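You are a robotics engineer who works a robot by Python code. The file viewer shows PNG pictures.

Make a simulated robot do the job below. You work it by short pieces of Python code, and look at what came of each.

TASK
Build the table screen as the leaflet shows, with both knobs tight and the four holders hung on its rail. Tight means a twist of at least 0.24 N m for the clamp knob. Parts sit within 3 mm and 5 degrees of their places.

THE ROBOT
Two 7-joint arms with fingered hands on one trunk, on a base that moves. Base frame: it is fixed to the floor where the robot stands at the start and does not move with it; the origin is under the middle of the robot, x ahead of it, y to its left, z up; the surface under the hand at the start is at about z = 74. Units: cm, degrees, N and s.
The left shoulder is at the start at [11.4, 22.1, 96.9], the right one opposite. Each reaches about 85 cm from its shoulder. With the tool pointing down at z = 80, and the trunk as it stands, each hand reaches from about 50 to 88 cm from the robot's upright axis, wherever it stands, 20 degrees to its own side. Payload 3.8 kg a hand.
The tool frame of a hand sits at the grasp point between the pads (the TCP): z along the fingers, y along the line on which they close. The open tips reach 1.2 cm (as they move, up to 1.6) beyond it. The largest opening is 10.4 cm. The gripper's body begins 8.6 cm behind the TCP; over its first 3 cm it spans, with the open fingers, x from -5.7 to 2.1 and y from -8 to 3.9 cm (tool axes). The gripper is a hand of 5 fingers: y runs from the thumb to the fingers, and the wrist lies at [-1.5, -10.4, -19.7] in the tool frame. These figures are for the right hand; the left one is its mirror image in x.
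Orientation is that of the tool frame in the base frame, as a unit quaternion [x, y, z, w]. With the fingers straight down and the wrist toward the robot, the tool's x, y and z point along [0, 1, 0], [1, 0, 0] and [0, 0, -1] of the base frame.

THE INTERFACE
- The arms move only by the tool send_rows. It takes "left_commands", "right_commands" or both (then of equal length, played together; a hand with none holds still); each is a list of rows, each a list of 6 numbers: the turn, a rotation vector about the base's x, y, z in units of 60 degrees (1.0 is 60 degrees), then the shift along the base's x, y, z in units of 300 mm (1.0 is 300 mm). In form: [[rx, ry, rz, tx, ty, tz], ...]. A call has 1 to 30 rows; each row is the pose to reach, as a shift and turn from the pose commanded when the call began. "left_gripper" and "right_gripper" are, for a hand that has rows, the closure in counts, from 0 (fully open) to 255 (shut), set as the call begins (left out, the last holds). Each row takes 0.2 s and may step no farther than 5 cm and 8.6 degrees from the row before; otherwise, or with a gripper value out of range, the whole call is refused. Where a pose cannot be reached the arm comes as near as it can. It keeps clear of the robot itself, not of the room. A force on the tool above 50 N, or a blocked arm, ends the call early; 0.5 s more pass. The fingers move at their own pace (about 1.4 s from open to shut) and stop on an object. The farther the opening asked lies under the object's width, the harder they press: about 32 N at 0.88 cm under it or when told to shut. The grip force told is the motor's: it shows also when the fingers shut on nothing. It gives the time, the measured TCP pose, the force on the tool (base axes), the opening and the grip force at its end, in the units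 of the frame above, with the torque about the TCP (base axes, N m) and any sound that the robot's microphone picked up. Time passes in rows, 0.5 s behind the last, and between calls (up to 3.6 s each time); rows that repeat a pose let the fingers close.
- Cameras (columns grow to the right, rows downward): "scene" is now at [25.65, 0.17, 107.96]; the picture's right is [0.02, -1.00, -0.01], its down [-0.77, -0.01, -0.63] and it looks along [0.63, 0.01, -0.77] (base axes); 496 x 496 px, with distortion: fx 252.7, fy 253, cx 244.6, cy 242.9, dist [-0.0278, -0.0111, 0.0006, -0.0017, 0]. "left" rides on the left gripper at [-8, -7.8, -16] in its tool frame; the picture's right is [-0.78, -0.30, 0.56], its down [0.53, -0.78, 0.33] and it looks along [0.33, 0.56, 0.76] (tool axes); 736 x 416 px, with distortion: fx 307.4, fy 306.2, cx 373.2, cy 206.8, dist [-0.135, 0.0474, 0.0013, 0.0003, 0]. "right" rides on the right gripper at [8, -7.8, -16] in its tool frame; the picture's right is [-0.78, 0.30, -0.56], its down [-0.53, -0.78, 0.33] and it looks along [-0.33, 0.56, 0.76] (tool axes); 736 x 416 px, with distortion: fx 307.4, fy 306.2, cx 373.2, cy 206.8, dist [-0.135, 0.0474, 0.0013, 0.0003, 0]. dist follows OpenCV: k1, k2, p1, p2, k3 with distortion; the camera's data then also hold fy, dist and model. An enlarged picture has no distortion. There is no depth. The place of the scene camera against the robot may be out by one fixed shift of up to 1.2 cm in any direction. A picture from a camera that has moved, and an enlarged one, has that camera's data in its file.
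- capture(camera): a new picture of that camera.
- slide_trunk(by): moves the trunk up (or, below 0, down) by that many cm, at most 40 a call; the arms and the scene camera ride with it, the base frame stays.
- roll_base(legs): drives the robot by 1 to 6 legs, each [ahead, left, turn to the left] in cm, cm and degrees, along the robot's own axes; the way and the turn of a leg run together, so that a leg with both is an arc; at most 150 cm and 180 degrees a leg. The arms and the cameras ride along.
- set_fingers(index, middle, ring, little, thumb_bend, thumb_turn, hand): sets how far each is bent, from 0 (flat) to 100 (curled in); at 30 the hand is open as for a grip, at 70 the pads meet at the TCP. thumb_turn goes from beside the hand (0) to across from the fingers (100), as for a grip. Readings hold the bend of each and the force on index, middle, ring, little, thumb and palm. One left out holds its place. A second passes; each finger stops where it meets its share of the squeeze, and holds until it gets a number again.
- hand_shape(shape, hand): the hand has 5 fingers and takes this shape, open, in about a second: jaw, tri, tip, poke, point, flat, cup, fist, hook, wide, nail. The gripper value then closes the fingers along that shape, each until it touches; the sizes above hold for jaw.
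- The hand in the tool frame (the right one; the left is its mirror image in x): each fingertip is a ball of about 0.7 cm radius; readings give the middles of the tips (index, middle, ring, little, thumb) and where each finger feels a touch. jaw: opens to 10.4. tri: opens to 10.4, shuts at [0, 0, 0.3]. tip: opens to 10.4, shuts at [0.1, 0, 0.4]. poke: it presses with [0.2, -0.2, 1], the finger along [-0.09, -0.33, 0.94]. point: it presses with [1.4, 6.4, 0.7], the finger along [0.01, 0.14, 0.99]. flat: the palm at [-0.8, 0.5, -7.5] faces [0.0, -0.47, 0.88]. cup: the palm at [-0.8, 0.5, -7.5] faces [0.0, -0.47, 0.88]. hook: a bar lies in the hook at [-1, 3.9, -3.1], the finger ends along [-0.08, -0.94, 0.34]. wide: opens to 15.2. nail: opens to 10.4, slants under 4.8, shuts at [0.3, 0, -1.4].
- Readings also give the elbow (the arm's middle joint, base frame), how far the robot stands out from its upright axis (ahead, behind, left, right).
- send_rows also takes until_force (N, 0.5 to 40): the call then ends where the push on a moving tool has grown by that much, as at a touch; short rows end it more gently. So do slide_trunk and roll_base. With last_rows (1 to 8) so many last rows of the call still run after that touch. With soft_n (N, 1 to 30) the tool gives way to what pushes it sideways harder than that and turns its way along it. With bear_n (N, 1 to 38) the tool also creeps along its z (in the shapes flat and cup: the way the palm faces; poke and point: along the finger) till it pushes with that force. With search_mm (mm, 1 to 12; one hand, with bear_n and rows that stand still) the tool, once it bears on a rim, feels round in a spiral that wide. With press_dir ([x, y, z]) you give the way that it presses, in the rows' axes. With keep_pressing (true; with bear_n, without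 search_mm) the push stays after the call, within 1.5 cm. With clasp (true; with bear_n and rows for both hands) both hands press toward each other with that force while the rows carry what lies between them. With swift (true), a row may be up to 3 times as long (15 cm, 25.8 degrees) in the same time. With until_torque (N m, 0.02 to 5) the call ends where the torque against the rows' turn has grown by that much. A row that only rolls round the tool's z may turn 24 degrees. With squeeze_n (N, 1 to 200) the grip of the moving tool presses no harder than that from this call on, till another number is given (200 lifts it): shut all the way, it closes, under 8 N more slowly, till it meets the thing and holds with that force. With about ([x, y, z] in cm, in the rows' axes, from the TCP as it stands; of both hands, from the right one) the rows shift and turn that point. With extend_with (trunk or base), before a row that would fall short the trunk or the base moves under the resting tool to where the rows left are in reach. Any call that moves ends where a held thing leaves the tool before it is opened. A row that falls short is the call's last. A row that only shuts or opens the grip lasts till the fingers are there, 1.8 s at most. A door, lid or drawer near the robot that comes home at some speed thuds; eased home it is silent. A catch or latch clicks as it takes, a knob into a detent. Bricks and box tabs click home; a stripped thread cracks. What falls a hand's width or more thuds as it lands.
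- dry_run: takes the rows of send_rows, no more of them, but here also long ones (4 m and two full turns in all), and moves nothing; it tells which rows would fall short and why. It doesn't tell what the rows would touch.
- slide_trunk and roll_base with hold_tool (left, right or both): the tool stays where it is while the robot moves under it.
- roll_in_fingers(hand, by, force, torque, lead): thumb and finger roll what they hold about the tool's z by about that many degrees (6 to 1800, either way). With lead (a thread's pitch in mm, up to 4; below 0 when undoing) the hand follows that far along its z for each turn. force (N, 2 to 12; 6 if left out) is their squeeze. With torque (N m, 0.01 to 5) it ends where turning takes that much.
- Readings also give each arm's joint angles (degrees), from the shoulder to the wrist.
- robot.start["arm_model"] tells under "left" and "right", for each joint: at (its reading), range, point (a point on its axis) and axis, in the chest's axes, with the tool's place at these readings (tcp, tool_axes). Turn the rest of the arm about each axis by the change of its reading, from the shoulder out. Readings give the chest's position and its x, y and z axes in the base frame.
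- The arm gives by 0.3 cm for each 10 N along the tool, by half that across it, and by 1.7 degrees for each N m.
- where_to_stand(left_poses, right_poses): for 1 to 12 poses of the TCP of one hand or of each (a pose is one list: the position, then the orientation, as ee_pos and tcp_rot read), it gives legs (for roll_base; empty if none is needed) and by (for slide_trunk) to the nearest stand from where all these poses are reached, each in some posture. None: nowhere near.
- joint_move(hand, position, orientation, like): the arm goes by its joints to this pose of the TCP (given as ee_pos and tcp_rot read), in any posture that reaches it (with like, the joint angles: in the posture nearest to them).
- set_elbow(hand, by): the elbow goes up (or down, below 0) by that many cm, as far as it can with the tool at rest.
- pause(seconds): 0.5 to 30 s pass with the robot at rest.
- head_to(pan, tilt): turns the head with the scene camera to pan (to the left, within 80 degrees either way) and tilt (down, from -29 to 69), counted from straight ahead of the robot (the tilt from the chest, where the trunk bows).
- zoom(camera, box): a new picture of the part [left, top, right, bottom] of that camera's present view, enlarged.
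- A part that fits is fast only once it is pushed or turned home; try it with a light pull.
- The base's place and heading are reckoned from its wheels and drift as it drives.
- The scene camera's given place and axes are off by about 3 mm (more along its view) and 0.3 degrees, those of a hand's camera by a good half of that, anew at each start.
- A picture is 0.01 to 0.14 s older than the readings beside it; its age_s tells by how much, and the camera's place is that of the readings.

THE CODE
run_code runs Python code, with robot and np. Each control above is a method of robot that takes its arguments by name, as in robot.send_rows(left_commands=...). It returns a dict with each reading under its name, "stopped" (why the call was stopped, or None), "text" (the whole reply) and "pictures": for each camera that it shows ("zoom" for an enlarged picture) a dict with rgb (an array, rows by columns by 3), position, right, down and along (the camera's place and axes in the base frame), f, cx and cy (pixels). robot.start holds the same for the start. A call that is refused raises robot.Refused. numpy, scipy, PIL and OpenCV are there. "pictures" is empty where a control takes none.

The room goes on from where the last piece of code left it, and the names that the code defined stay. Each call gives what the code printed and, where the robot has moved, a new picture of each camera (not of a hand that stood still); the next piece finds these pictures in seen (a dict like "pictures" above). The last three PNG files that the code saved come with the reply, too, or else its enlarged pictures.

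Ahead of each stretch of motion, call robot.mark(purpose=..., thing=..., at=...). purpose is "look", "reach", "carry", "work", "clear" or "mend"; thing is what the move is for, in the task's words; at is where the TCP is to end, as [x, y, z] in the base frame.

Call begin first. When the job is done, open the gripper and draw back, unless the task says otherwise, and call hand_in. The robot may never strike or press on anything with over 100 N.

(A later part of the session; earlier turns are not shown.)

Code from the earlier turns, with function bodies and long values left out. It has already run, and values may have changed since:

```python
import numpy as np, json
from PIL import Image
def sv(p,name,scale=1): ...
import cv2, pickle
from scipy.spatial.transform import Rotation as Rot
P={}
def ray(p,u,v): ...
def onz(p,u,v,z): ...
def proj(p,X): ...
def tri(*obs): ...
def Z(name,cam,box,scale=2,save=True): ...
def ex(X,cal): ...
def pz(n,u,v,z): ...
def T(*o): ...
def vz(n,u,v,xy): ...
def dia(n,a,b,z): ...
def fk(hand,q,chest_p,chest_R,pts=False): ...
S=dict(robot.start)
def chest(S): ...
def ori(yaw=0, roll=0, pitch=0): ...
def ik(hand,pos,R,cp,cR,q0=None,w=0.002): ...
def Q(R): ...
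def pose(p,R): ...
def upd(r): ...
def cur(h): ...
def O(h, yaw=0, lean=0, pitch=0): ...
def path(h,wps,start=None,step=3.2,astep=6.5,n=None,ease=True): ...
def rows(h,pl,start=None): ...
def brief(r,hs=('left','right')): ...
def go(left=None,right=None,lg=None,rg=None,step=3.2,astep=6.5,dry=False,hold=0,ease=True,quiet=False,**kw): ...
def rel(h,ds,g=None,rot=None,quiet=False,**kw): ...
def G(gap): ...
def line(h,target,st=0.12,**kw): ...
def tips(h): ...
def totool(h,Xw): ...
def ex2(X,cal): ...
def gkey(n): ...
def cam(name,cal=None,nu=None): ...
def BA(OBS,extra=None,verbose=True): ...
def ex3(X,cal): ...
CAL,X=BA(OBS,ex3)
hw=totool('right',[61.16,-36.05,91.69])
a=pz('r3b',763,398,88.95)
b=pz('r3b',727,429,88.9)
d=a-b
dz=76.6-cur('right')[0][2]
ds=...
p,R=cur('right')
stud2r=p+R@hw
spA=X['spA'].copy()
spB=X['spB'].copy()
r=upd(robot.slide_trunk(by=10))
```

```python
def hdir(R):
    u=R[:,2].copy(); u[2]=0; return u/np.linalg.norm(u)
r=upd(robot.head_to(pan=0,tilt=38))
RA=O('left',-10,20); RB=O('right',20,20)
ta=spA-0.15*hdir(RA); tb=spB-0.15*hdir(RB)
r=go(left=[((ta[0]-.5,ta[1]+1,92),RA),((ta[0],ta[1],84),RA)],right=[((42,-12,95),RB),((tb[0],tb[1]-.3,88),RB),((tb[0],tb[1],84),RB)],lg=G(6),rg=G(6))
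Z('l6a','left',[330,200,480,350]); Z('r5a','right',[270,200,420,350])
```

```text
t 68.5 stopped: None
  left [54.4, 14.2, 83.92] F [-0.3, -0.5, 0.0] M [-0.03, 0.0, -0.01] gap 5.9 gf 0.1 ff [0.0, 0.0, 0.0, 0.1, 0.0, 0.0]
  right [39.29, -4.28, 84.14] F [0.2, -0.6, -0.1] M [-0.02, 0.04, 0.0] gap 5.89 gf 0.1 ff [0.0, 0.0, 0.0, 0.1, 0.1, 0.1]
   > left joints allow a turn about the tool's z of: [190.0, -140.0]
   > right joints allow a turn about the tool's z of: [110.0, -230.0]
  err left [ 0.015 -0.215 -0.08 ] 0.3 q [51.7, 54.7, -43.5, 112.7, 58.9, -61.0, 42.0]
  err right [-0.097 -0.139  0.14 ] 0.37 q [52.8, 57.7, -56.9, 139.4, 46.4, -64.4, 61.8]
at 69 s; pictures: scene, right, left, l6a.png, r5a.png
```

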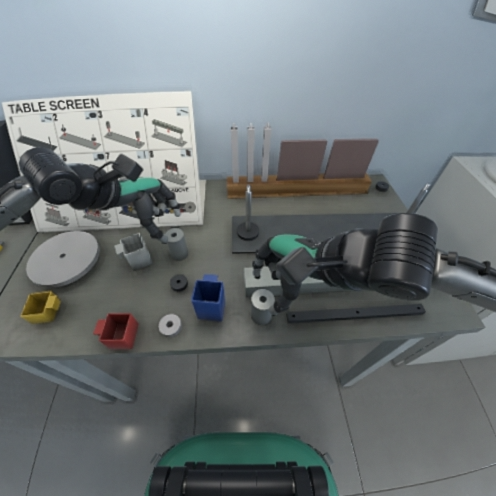

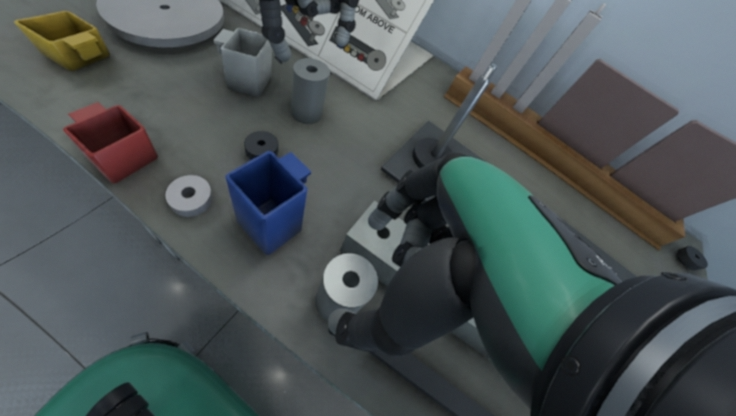

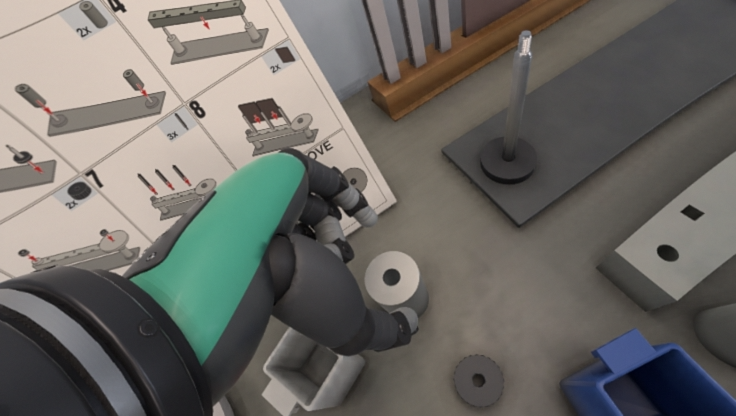

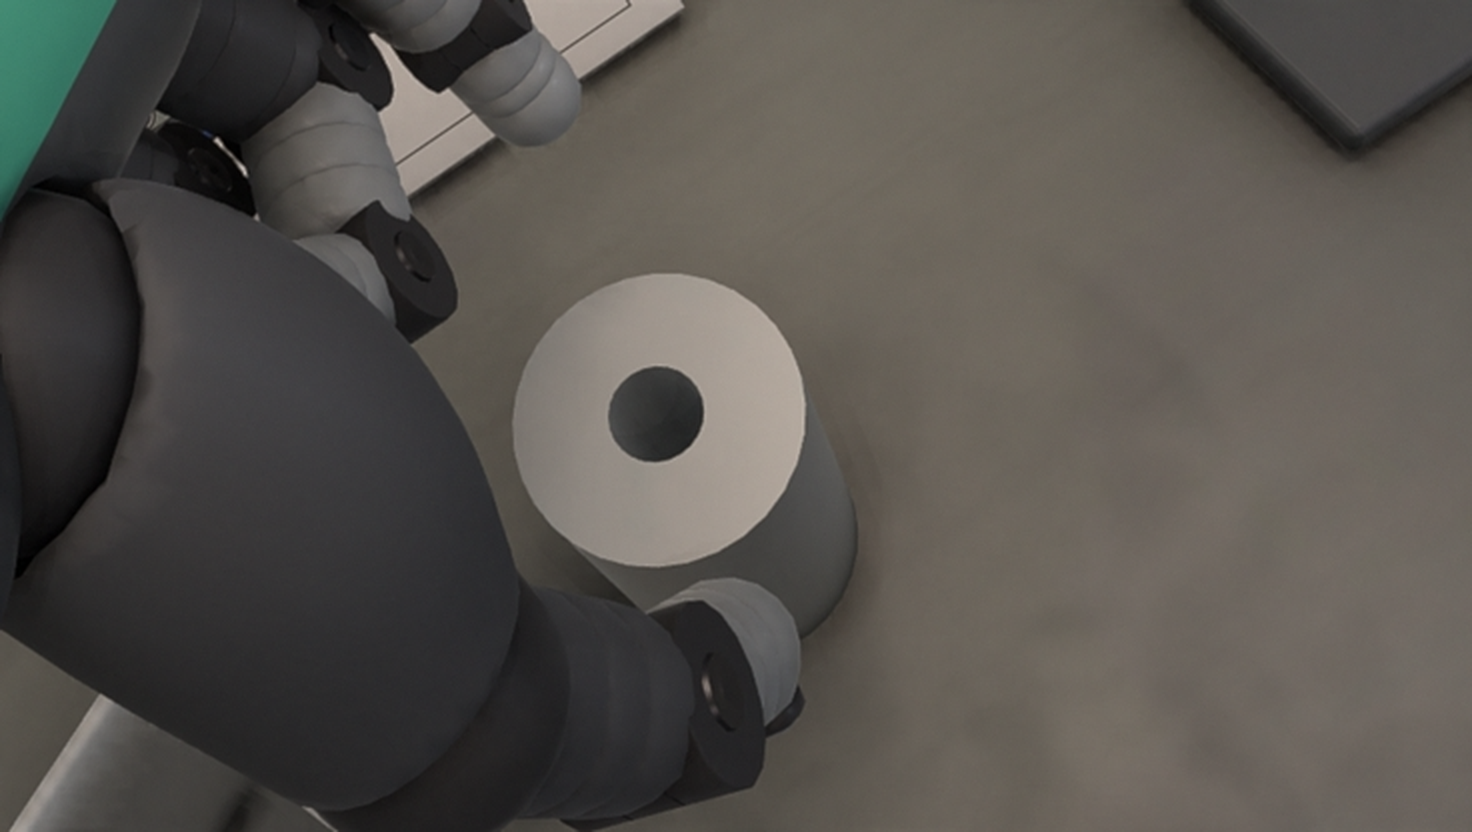

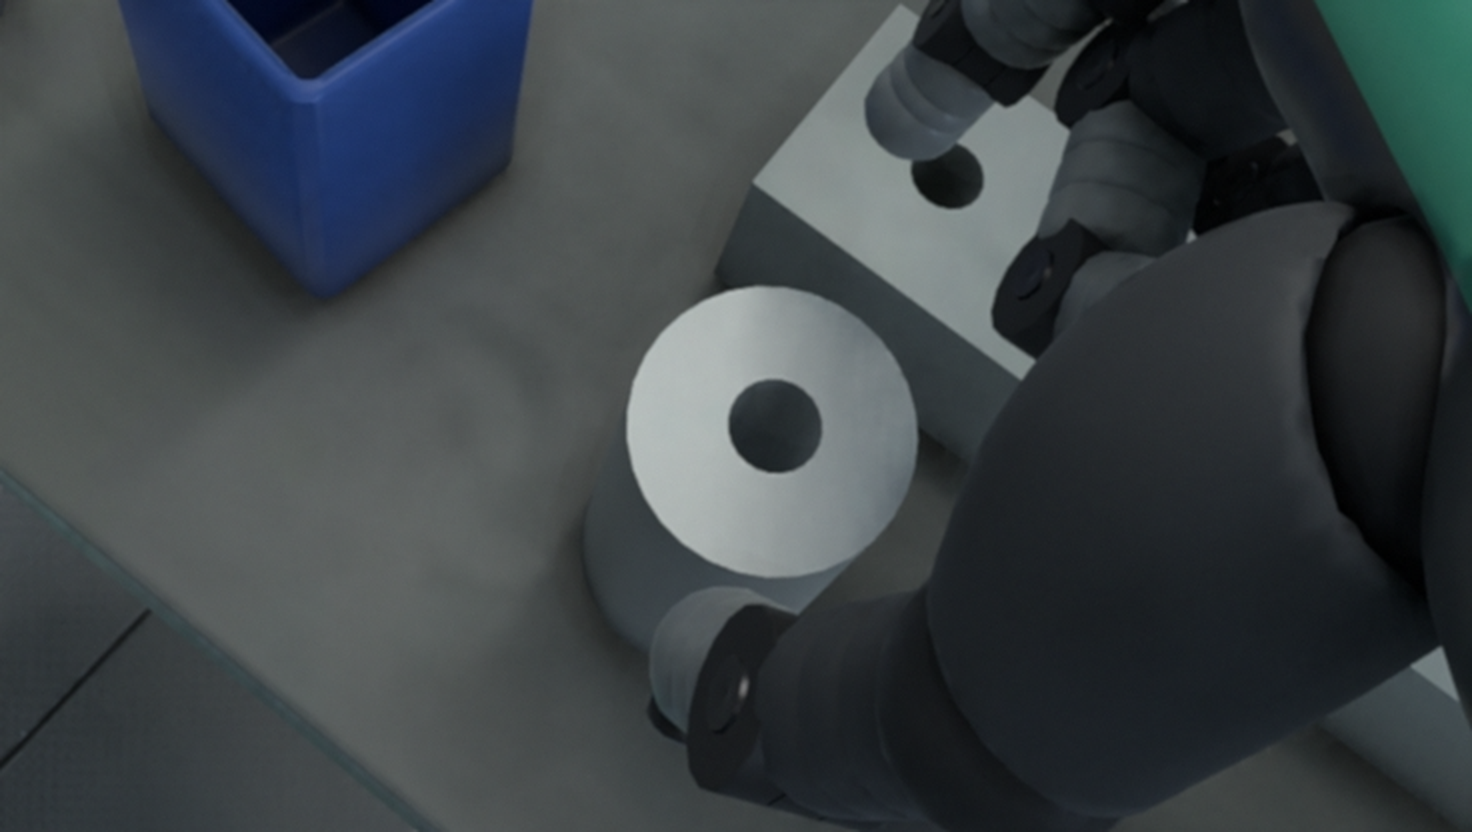

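```python
Z('r5b','right',[80,0,240,80])
a=pz('l6a',656,414,80.68); b=pz('r5a',775.5,426,80.68); print(a,b,S['left_fingertips'],S['right_fingertips'])
ta=a-0.13*hdir(RA)+0.12*RA[:,1]; tb=b-0.13*hdir(RB)+0.08*RB[:,1]
r=go(left=[((ta[0],ta[1],79.7),RA)],right=[((tb[0],tb[1],79.7),RB)],step=1.5)
r=upd(robot.send_rows(left_commands=[[0]*6]*2,right_commands=[[0]*6]*2,left_gripper=255,right_gripper=255,squeeze_n=9)); brief(r)
Z('l6b','left',[320,190,440,310]); Z('r5c','right',[310,190,430,310])
```

```text
[54.365 14.282 80.68 ] [39.366 -4.112 80.68 ] [[0.03, 3.8, 0.34], [0.85, -0.5, -4.69], [2.46, -0.63, -5.5], [3.66, -0.78, -6.17], [0.03, -3.85, 0.3]] [[0.0, 3.66, 0.4], [-0.91, -0.48, -4.72], [-2.49, -0.76, -5.51], [-3.56, -0.82, -6.24], [-0.07, -3.86, 0.24]]
t 69.9 stopped: None
  left [54.44, 14.6, 79.73] F [0.3, 0.1, -0.5] M [0.02, 0.0, 0.0] gap 5.9 gf 0.1 ff [0.0, 0.0, 0.1, 0.0, 0.1, 0.1]
  right [39.6, -4.09, 79.54] F [0.0, 0.0, -0.6] M [-0.01, 0.0, -0.01] gap 5.89 gf 0.1 ff [0.0, 0.0, 0.1, 0.0, 0.0, 0.1]
   > left joints allow a turn about the tool's z of: [180.0, -150.0]
   > right joints allow a turn about the tool's z of: [110.0, -220.0]
  err left [-0.066  0.21   0.03 ] 0.56 q [47.4, 54.1, -45.0, 110.5, 55.1, -55.5, 41.4]
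  err right [ 0.114  0.117 -0.16 ] 0.45 q [47.9, 56.7, -60.3, 135.8, 39.2, -59.4, 60.3]
t 72.0 stopped: None
  left [54.44, 14.58, 79.76] F [0.8, -0.2, 0.6] M [-0.01, 0.02, -0.01] gap 3.1 gf 9.3 ff [7.9, 0.0, 0.1, 0.0, 7.7, 0.0]
  right [39.62, -4.11, 79.55] F [0.9, -0.4, -0.9] M [0.04, -0.01, -0.03] gap 3.35 gf 8.8 ff [7.7, 0.0, 0.0, 0.0, 7.7, 0.0]
   > left_mean force: [0.16, -0.04, 0.11]
   > left_touch: [[-0.05, 1.8, 0.41], -, -, -, [0.07, -1.88, 0.29]]
   > right_mean force: [-0.1, -0.12, -0.04]
   > right_touch: [[-0.07, 1.7, 0.43], -, -, -, [0.07, -1.95, 0.3]]
   > left joints allow a turn about the tool's z of: [180.0, -150.0]
   > right joints allow a turn about the tool's z of: [110.0, -220.0]
at 72 s; pictures: scene, right, left, r5b.png, l6b.png, r5c.png
```

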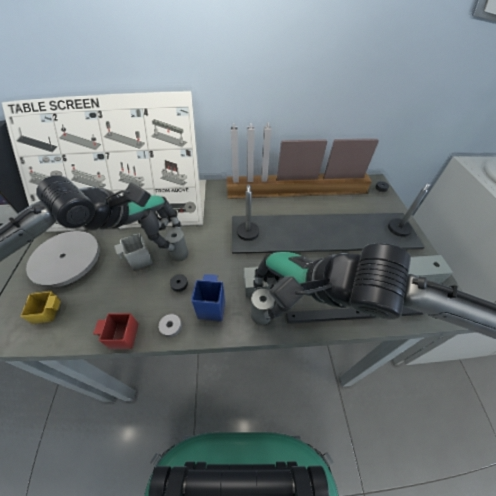

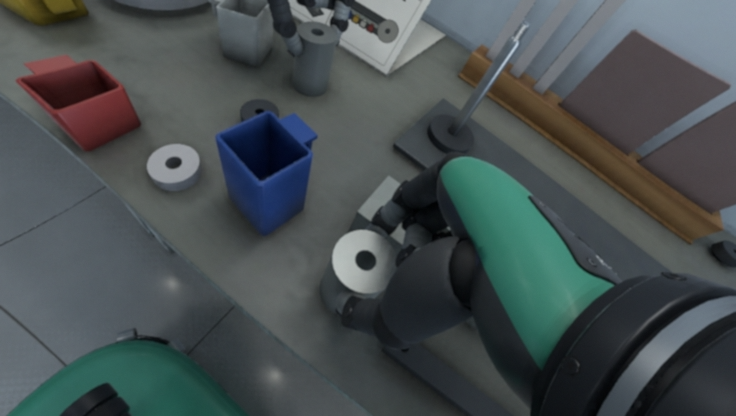

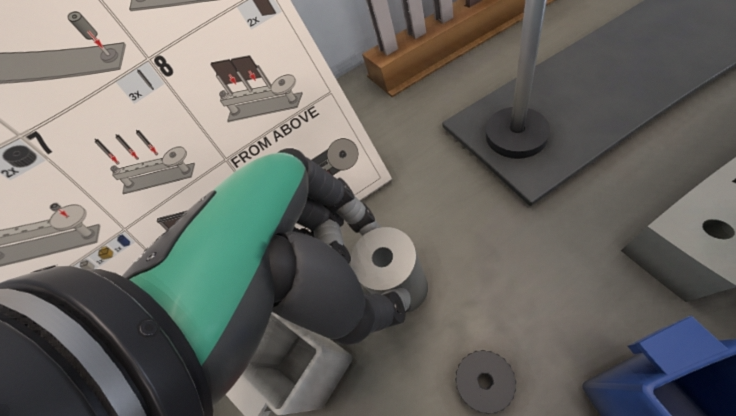

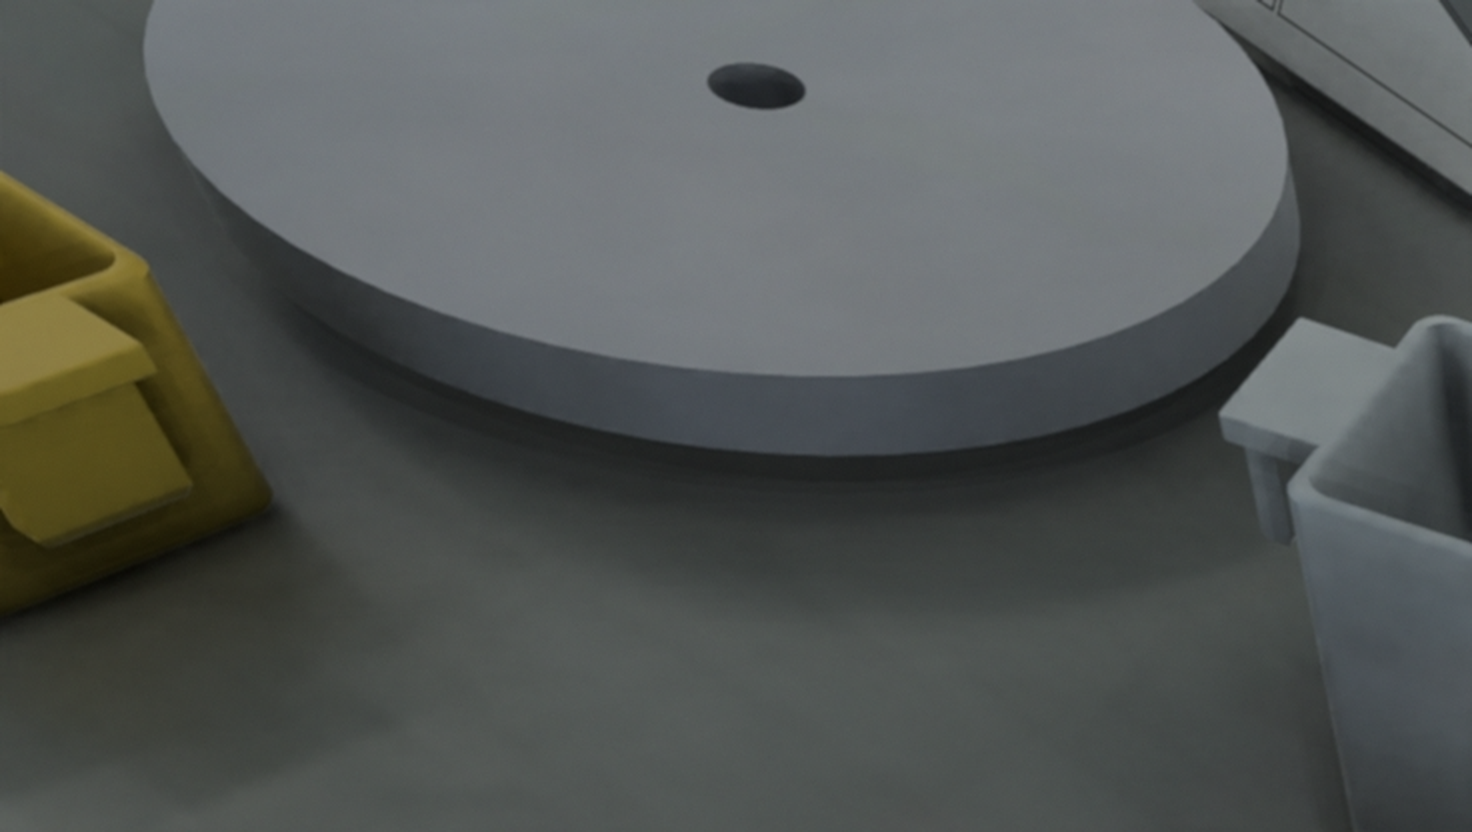

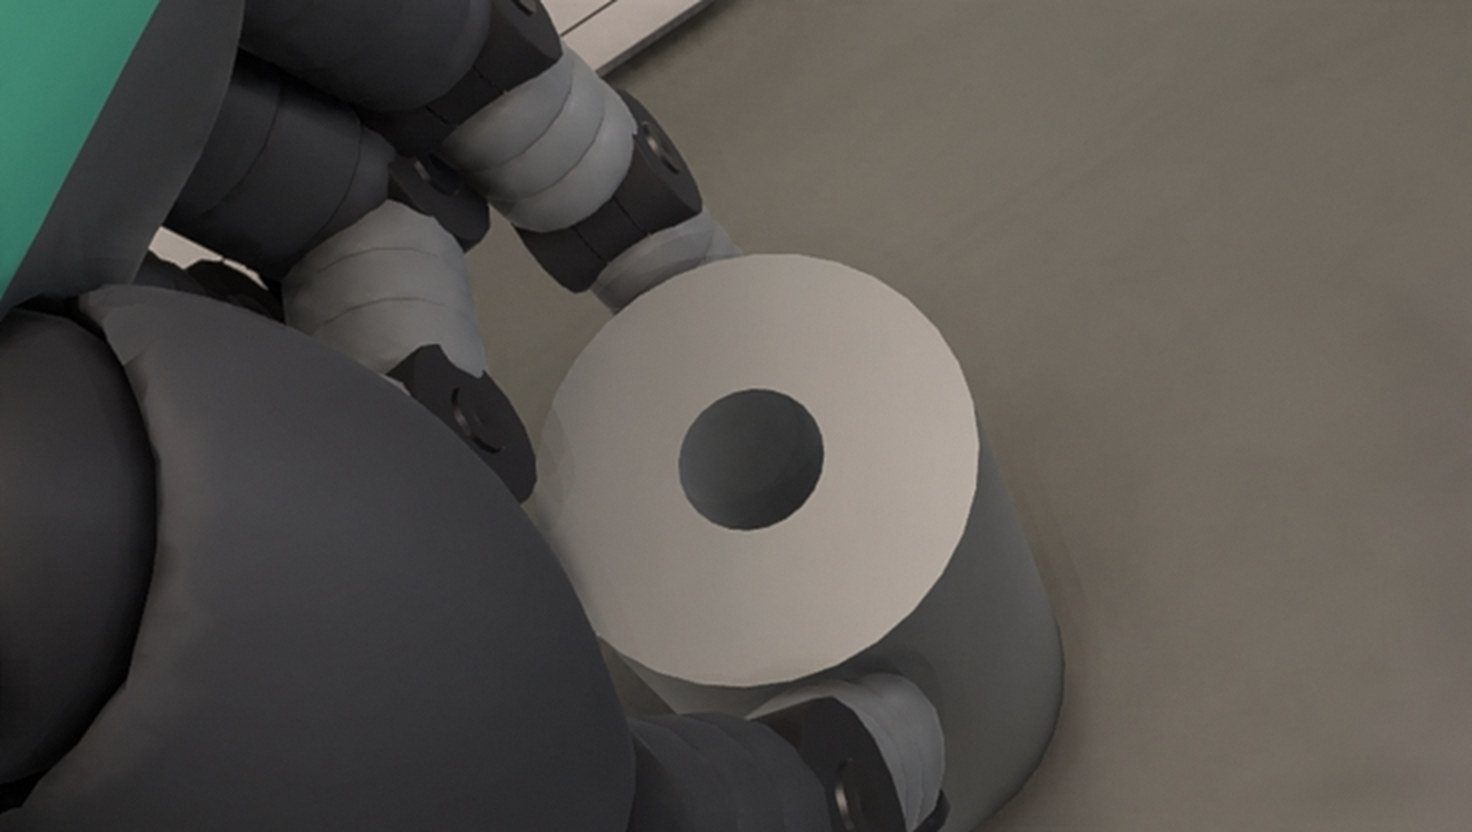

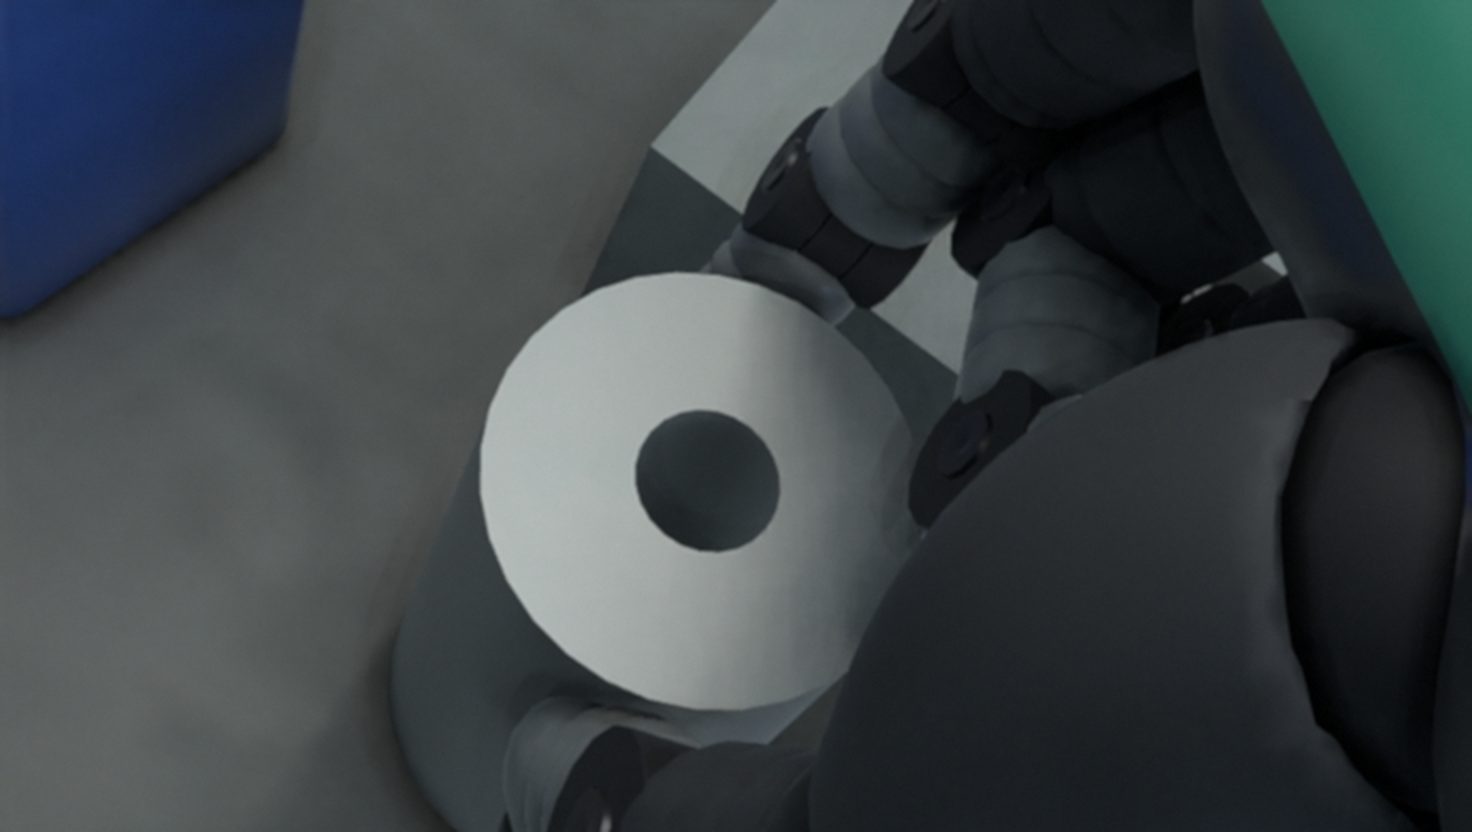

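```python
# keep track of the commanded pose, which is steadier than one reading
CMD={}
def setcmd(h,p=None,R=None,n=1):
    pm,Rm=cur(h)
    if p is None: CMD[h]=[pm,Rm,1]; return
    n=min(n+1,4); CMD[h]=[p+(pm-p)/n, Rot.from_rotvec(Rot.from_matrix(Rm@R.T).as_rotvec()/n).as_matrix()@R, n]
def cmd(h):
    pm,Rm=cur(h)
    if h not in CMD or np.linalg.norm(CMD[h][0]-pm)>.5: setcmd(h)
    return CMD[h][0],CMD[h][1]
def go(left=None,right=None,lg=None,rg=None,step=3.2,astep=6.5,dry=False,hold=0,ease=True,quiet=False,**kw):
    W={h:w for h,w in (('left',left),('right',right)) if w}
    st={h:cmd(h) for h in W}
    pls={h:path(h,w,start=st[h],step=step,astep=astep,ease=ease) for h,w in W.items()}
    N=max(len(p) for p in pls.values())
    pls={h:(p if len(p)==N else path(h,W[h],start=st[h],step=step,astep=astep,n=N,ease=ease)) for h,p in pls.items()}
    for h in pls: pls[h]=pls[h]+[pls[h][-1]]*hold
    N+=hold
    if dry:
        idx=np.unique(np.linspace(0,N-1,min(N,30)).round().astype(int))
        r=robot.dry_run(**{h+'_commands':rows(h,[p[i] for i in idx],st[h]) for h,p in pls.items()}); print(N,[l for l in r['text'].split('\n') if 'fingertips' not in l]); return pls
    nch=int(np.ceil(N/30)); cut=np.linspace(0,N,nch+1).round().astype(int)
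    for a,b in zip(cut[:-1],cut[1:]):
        args={h+'_commands':rows(h,p[a:b],st[h]) for h,p in pls.items()}
        if a==0:
            if lg is not None: args['left_gripper']=int(lg)
            if rg is not None: args['right_gripper']=int(rg)
        r=upd(robot.send_rows(**args,**kw))
        st={h:p[b-1] for h,p in pls.items()}
        if r['stopped']: break
    if not quiet: brief(r,tuple(W))
    for h,p in pls.items():
        pc,Rc=cur(h); e=np.linalg.norm(pc-p[-1][0]); ea=np.degrees(Rot.from_matrix(Rc@p[-1][1].T).magnitude())
        if r['stopped'] or e>.5 or 'soft_n' in kw or 'bear_n' in kw: setcmd(h)
        else: setcmd(h,*p[-1],CMD[h][2])
        if not quiet or e>.3 or ea>1.5: print('  err',h,pc-p[-1][0],round(ea,2),'q',S[h+'_joint angles'])
    return r
def rel(h,ds,g=None,rot=None,quiet=False,**kw):
    p0,Rs=cmd(h)
    a={h+'_commands':[[float(v) for v in np.r_[(np.array(rot[i])/60 if rot is not None else np.zeros(3)),np.array(d,float)/30]] for i,d in enumerate(ds)]}
    if g is not None: a[h+'_gripper']=int(g)
    r=upd(robot.send_rows(**a,**kw))
    if r['stopped'] or 'soft_n' in kw or 'bear_n' in kw or 'about' in kw: setcmd(h)
    else: CMD[h][0]=p0+np.array(ds[-1],float); CMD[h][1]=(Rot.from_rotvec(np.radians(rot[-1])).as_matrix() if rot is not None else np.eye(3))@Rs
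    if not quiet: brief(r,(h,))
    return r
tl=totool('left',pz('l6b',751,459.5,80.68)); tr=totool('right',pz('r5c',707.5,480.5,80.68))
pl,Rl=cur('left'); pr,Rr=cur('right')
bl=tl+Rl.T@np.array([0,0,-6.58]); br=tr+Rr.T@np.array([0,0,-6.58]); print(tl,tr)
def Rz(a): return Rot.from_euler('z',a,degrees=True).as_matrix()
Rl1=Rz(15)@Rl; Rr1=Rz(-25)@Rr
stud1l=np.array([60.25,-1.65,89.0]); stud2r=np.array([61.5,-39.62,89.0])
gl=stud1l+[0,0,.9]-Rl1@bl; gr=stud2r+[0,0,.9]-Rr1@br
robot.mark(purpose='carry',thing='spacers',at=[60.2,-1.5,81.8])
r=go(left=[(pl+[0,0,5],Rl),(pl+[1,-3,15],Rz(4)@Rl),(gl+[-1,3,1.2],Rl1),(gl,Rl1)],right=[(pr+[0,0,5],Rr),(pr+[4,-8,15],Rr),(gr+[-4,6,1.5],Rr1),(gr,Rr1)])
Z('l7a','left',[340,200,460,320]); Z('s9a','scene',[215,130,285,200]); Z('s9b','scene',[395,130,465,200])
```

```text
[-0.568 -0.136 -0.774] [ 0.505 -0.165 -1.02 ]
t 76.5 stopped: None
  left [60.35, -1.46, 95.58] F [-0.2, -0.2, -0.2] M [-0.02, -0.03, 0.0] gap 3.15 gf 9.7 ff [7.8, 0.1, 0.0, 0.1, 7.8, 0.0]
  right [61.74, -39.85, 95.44] F [0.4, 0.1, -0.6] M [0.0, 0.01, 0.0] gap 3.34 gf 9.2 ff [7.6, 0.0, 0.1, 0.1, 7.6, 0.0]
   > left_touch: [[-0.1, 1.66, 0.39], -, -, -, [0.07, -2.04, 0.33]]
   > right_touch: [[-0.01, 1.73, 0.42], -, -, -, [-0.02, -1.99, 0.32]]
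   > left joints allow a turn about the tool's z of: [140.0, -100.0]
   > right joints allow a turn about the tool's z of: [120.0, -70.0]
  err left [-0.015 -0.093  0.02 ] 0.2 q [78.4, 22.2, -54.4, 97.2, 41.7, -85.0, 69.3]
  err right [ 0.083 -0.083  0.09 ] 0.43 q [68.3, 67.4, -38.1, 83.2, 82.9, -67.4, 18.9]
at 76 s; pictures: scene, right, left, l7a.png, s9a.png, s9b.png
```

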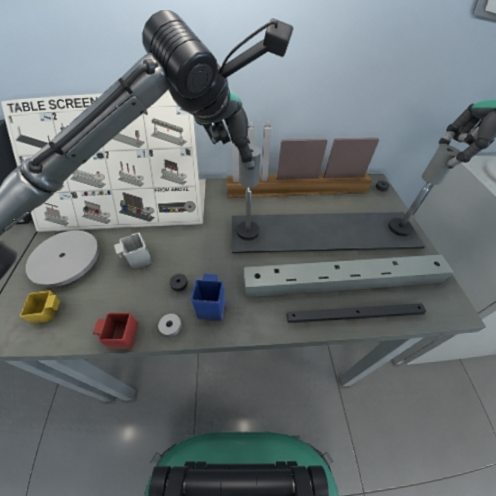

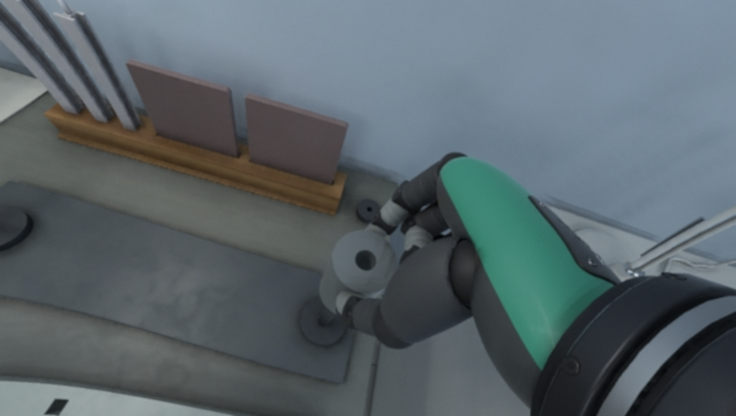

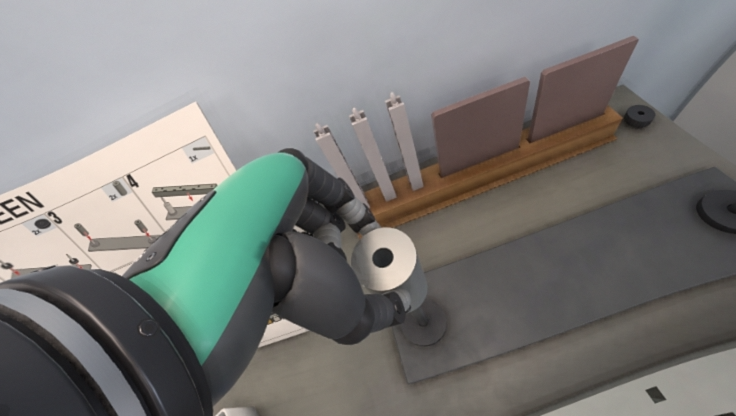

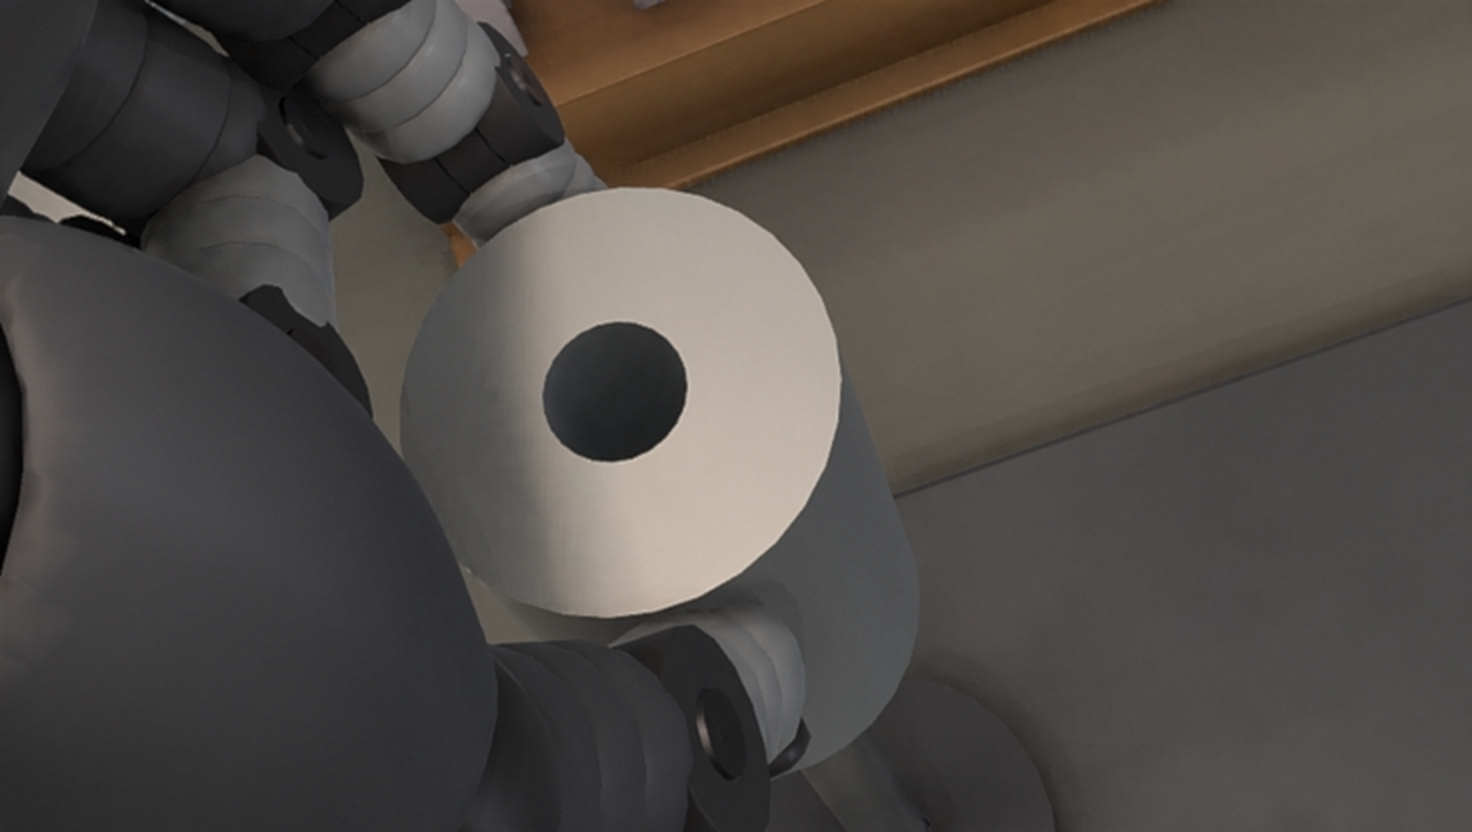

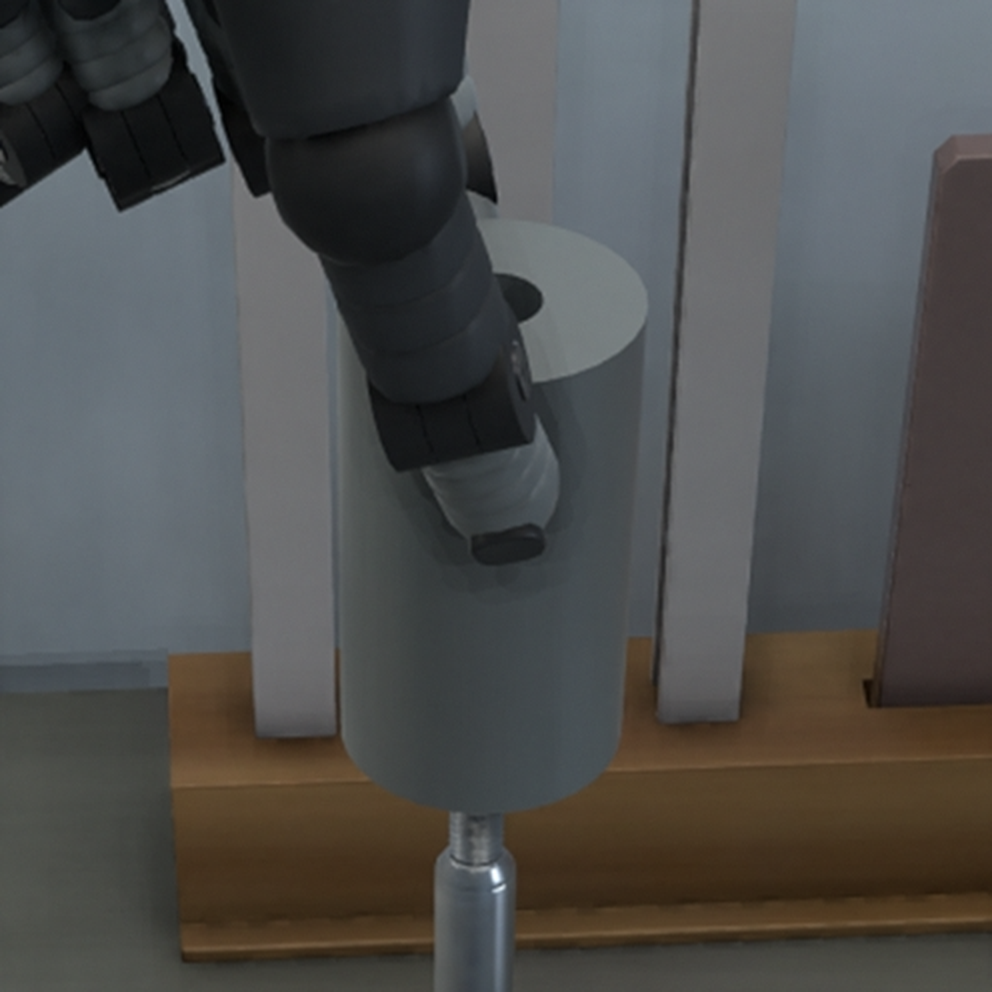

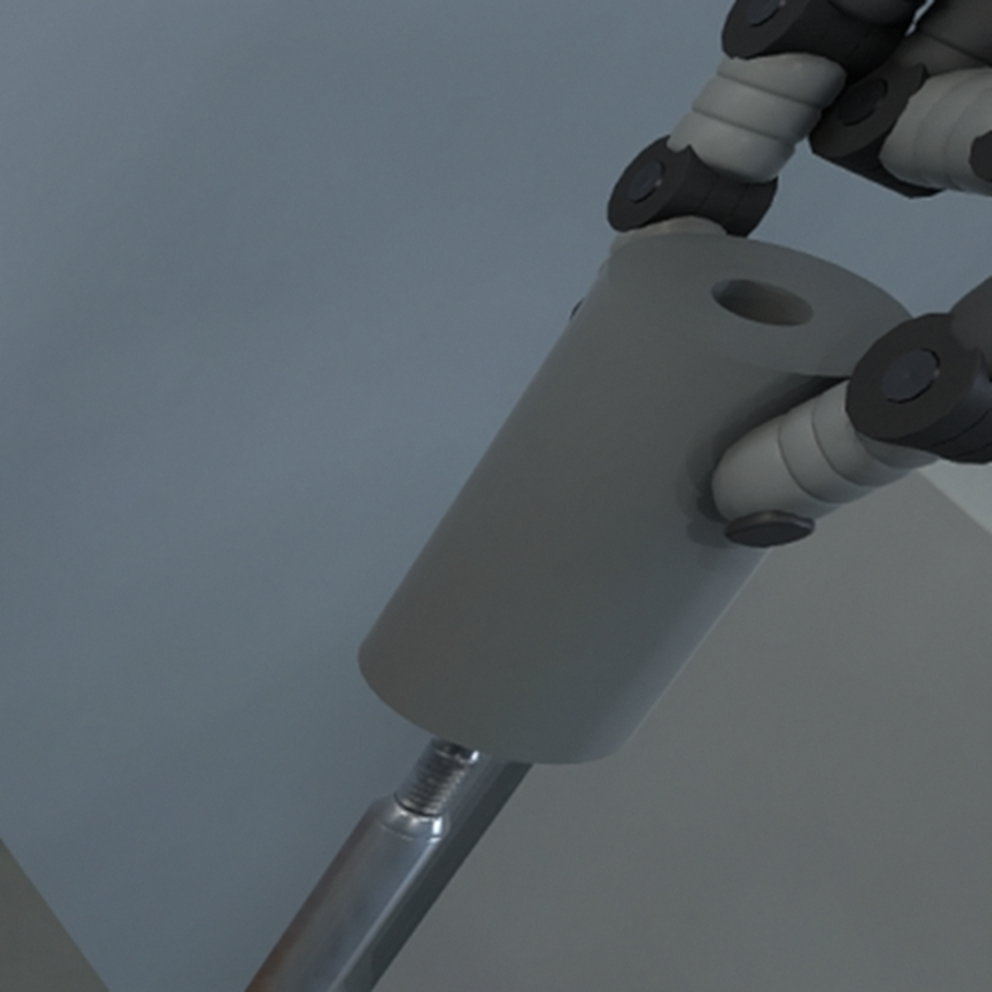

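```python
def circ(c,r,R=np.eye(3),n=48):
    t=np.linspace(0,2*np.pi,n+1); return np.array(c)+(np.c_[r*np.cos(t),r*np.sin(t),0*t])@R.T
def ov(n,curves,out=None,col=None):
    im=np.ascontiguousarray(P[n]['rgb']).astype('uint8').copy(); c=cam(n)
    cols=[(255,0,0),(0,255,0),(255,255,0),(0,255,255),(255,0,255)]
    for i,cv in enumerate(curves):
        uv=proj(c,cv); cv2.polylines(im,[np.round(uv*16).astype(np.int32)],False,col or cols[i%5],1,cv2.LINE_AA,4)
    Image.fromarray(im).save((out or n+'_o')+'.png')
pl,Rl=cur('left'); pr,Rr=cur('right')
print(pl+Rl@bl,pl+Rl@tl,pr+Rr@br,pr+Rr@tr)
cl=[circ(pl+Rl@bl,1.98),circ(pl+Rl@tl,1.98),circ(stud1l,.3),circ(stud1l-[0,0,1.55],.6)]
cr=[circ(pr+Rr@br,1.98),circ(pr+Rr@tr,1.98),circ(stud2r,.3),circ(stud2r-[0,0,1.55],.6)]
ov('s9a',cl); ov('s9b',cr); ov('l7a',cl)
```

```text
[60.229 -1.75  89.92 ] [60.234 -1.741 96.5  ] [ 61.597 -39.664  89.991] [ 61.581 -39.711  96.571]
at 76 s; pictures: s9a_o.png, s9b_o.png, l7a_o.png
```

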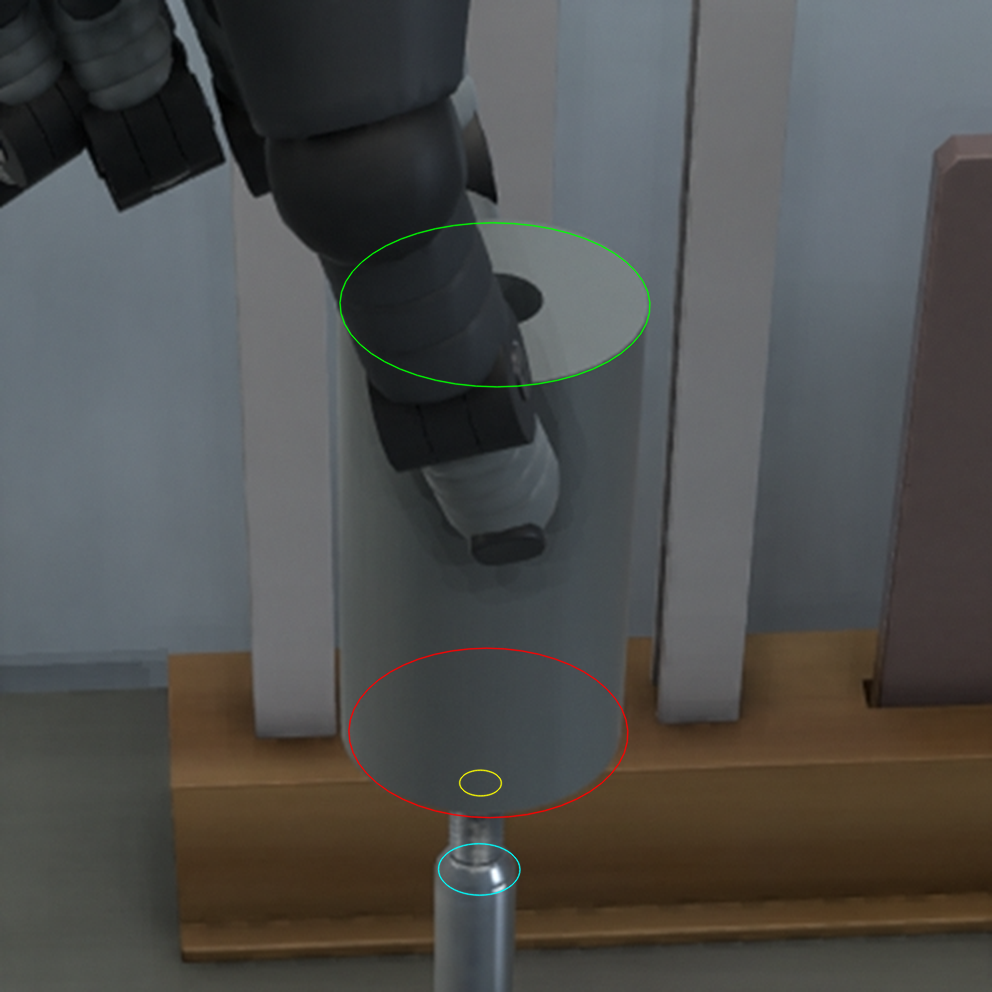

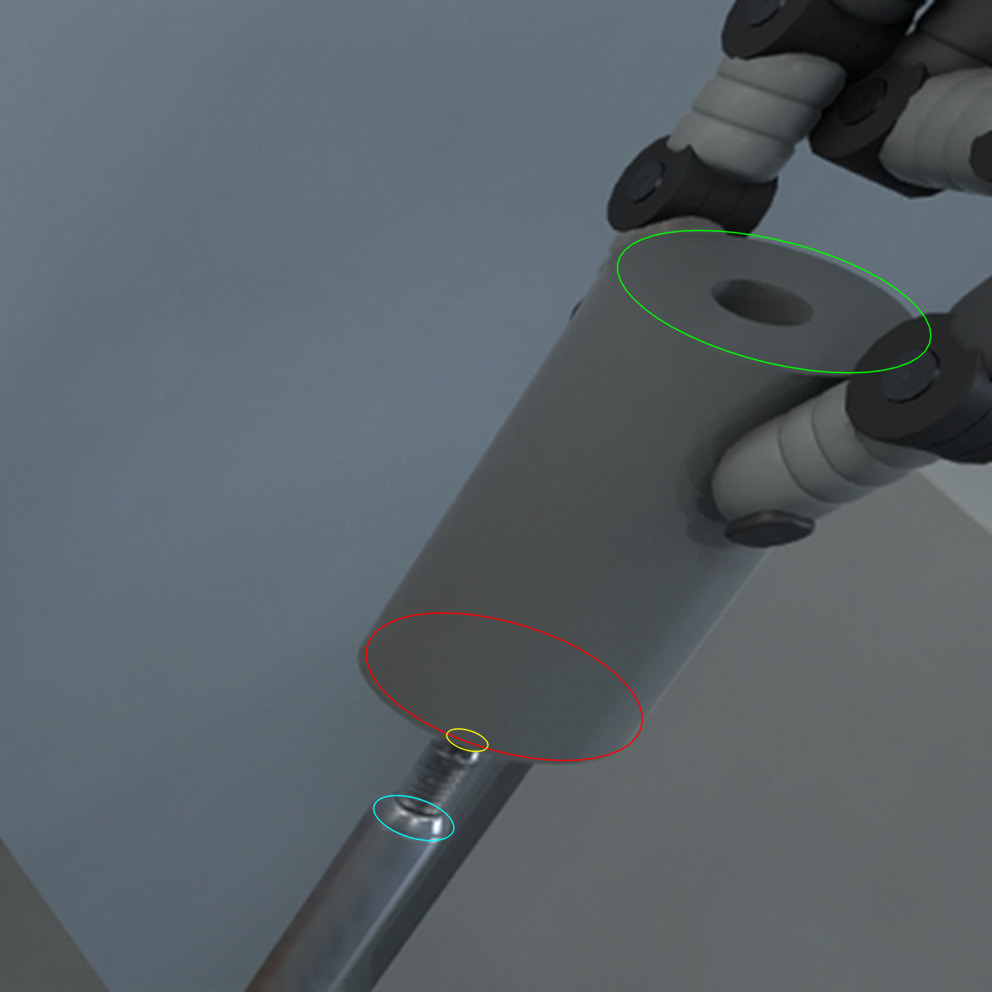

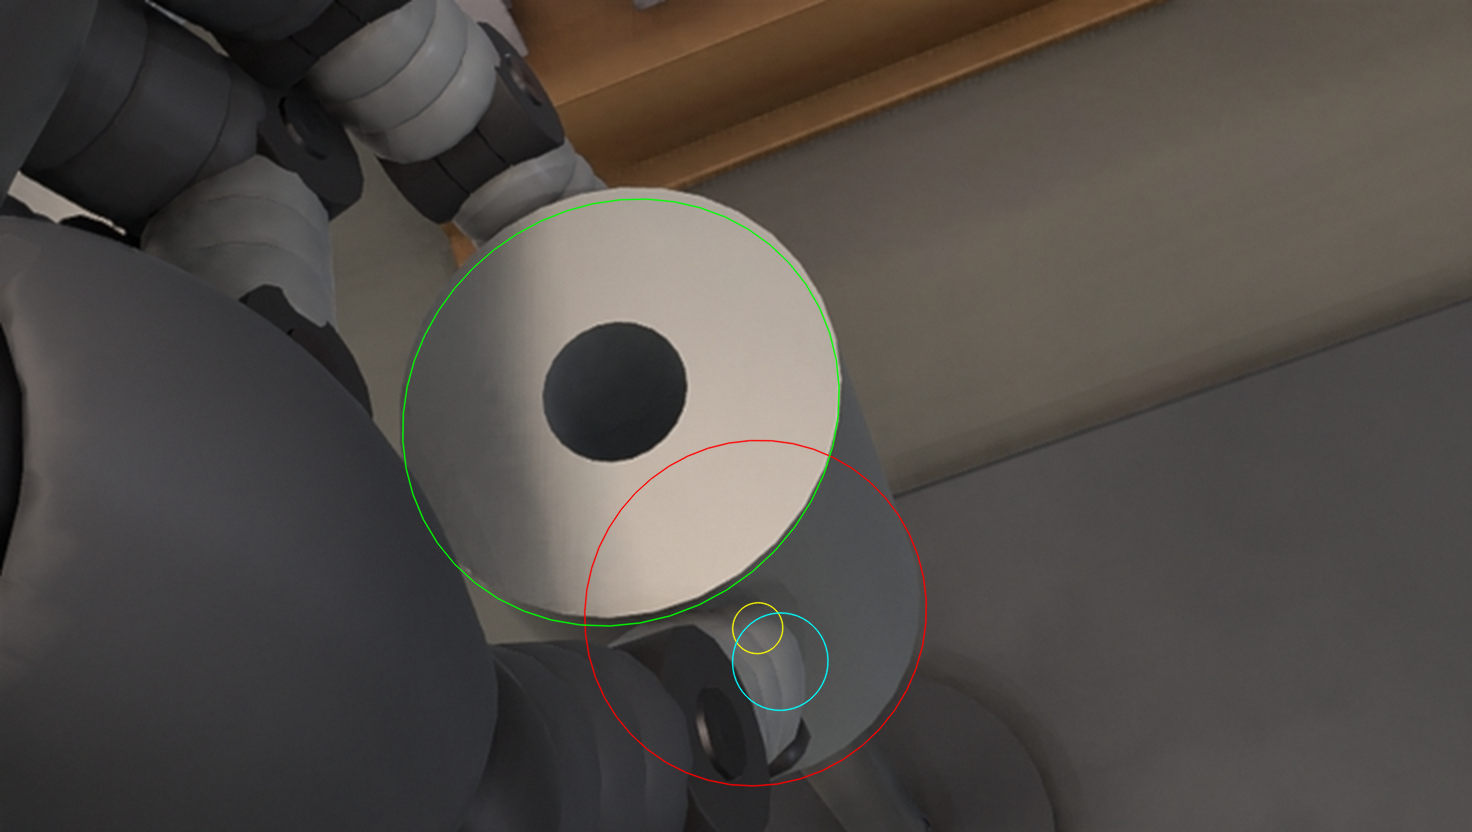

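```python
def slide(h,dxy,dz,first=(.45,.9,1.3,1.7,2.1,2.5,2.9),tail=4,until=5,soft=1.5,**kw):
    n=30-len(first)-tail; n=min(n,int(np.ceil((dz-.3-first[-1])/.5)))
    zs=list(first)+[first[-1]+(dz-.3-first[-1])*i/n for i in range(1,n+1)]+[dz-.3+.15*i for i in range(1,tail+1)]
    return rel(h,[[dxy[0],dxy[1],-z] for z in zs],until_force=until,soft_n=soft,**kw)
r=slide('left',[-.03,.06],13.75)
if cur('left')[0][2]<82.2:
    r=slide('right',[-.08,.04],13.8)
```

```text
t 83.3 stopped: None
  left [60.37, -1.44, 81.62] F [0.2, 0.1, 2.6] M [0.02, 0.0, 0.01] gap 3.09 gf 8.8 ff [8.3, 0.1, 0.1, 0.1, 8.0, 0.0]
   > left_touch: [[-0.02, 1.71, 0.42], -, -, -, [0.02, -1.97, 0.31]]
   > right_touch: [[0.04, 1.77, 0.38], -, -, -, [0.0, -1.99, 0.28]]
   > left joints allow a turn about the tool's z of: [130.0, -110.0]
t 90.0 stopped: None
  right [61.5, -39.79, 81.47] F [-0.3, 1.4, 0.9] M [0.02, -0.01, 0.04] gap 3.32 gf 8.7 ff [8.2, 0.0, 0.0, 0.1, 7.7, 0.0]
   > left_touch: [[-0.11, 1.7, 0.38], -, -, -, [0.02, -1.99, 0.24]]
   > right_touch: [[-0.01, 1.73, 0.44], -, -, -, [0.08, -1.95, 0.28]]
   > right joints allow a turn about the tool's z of: [120.0, -60.0]
at 90 s; pictures: scene, right, left
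```

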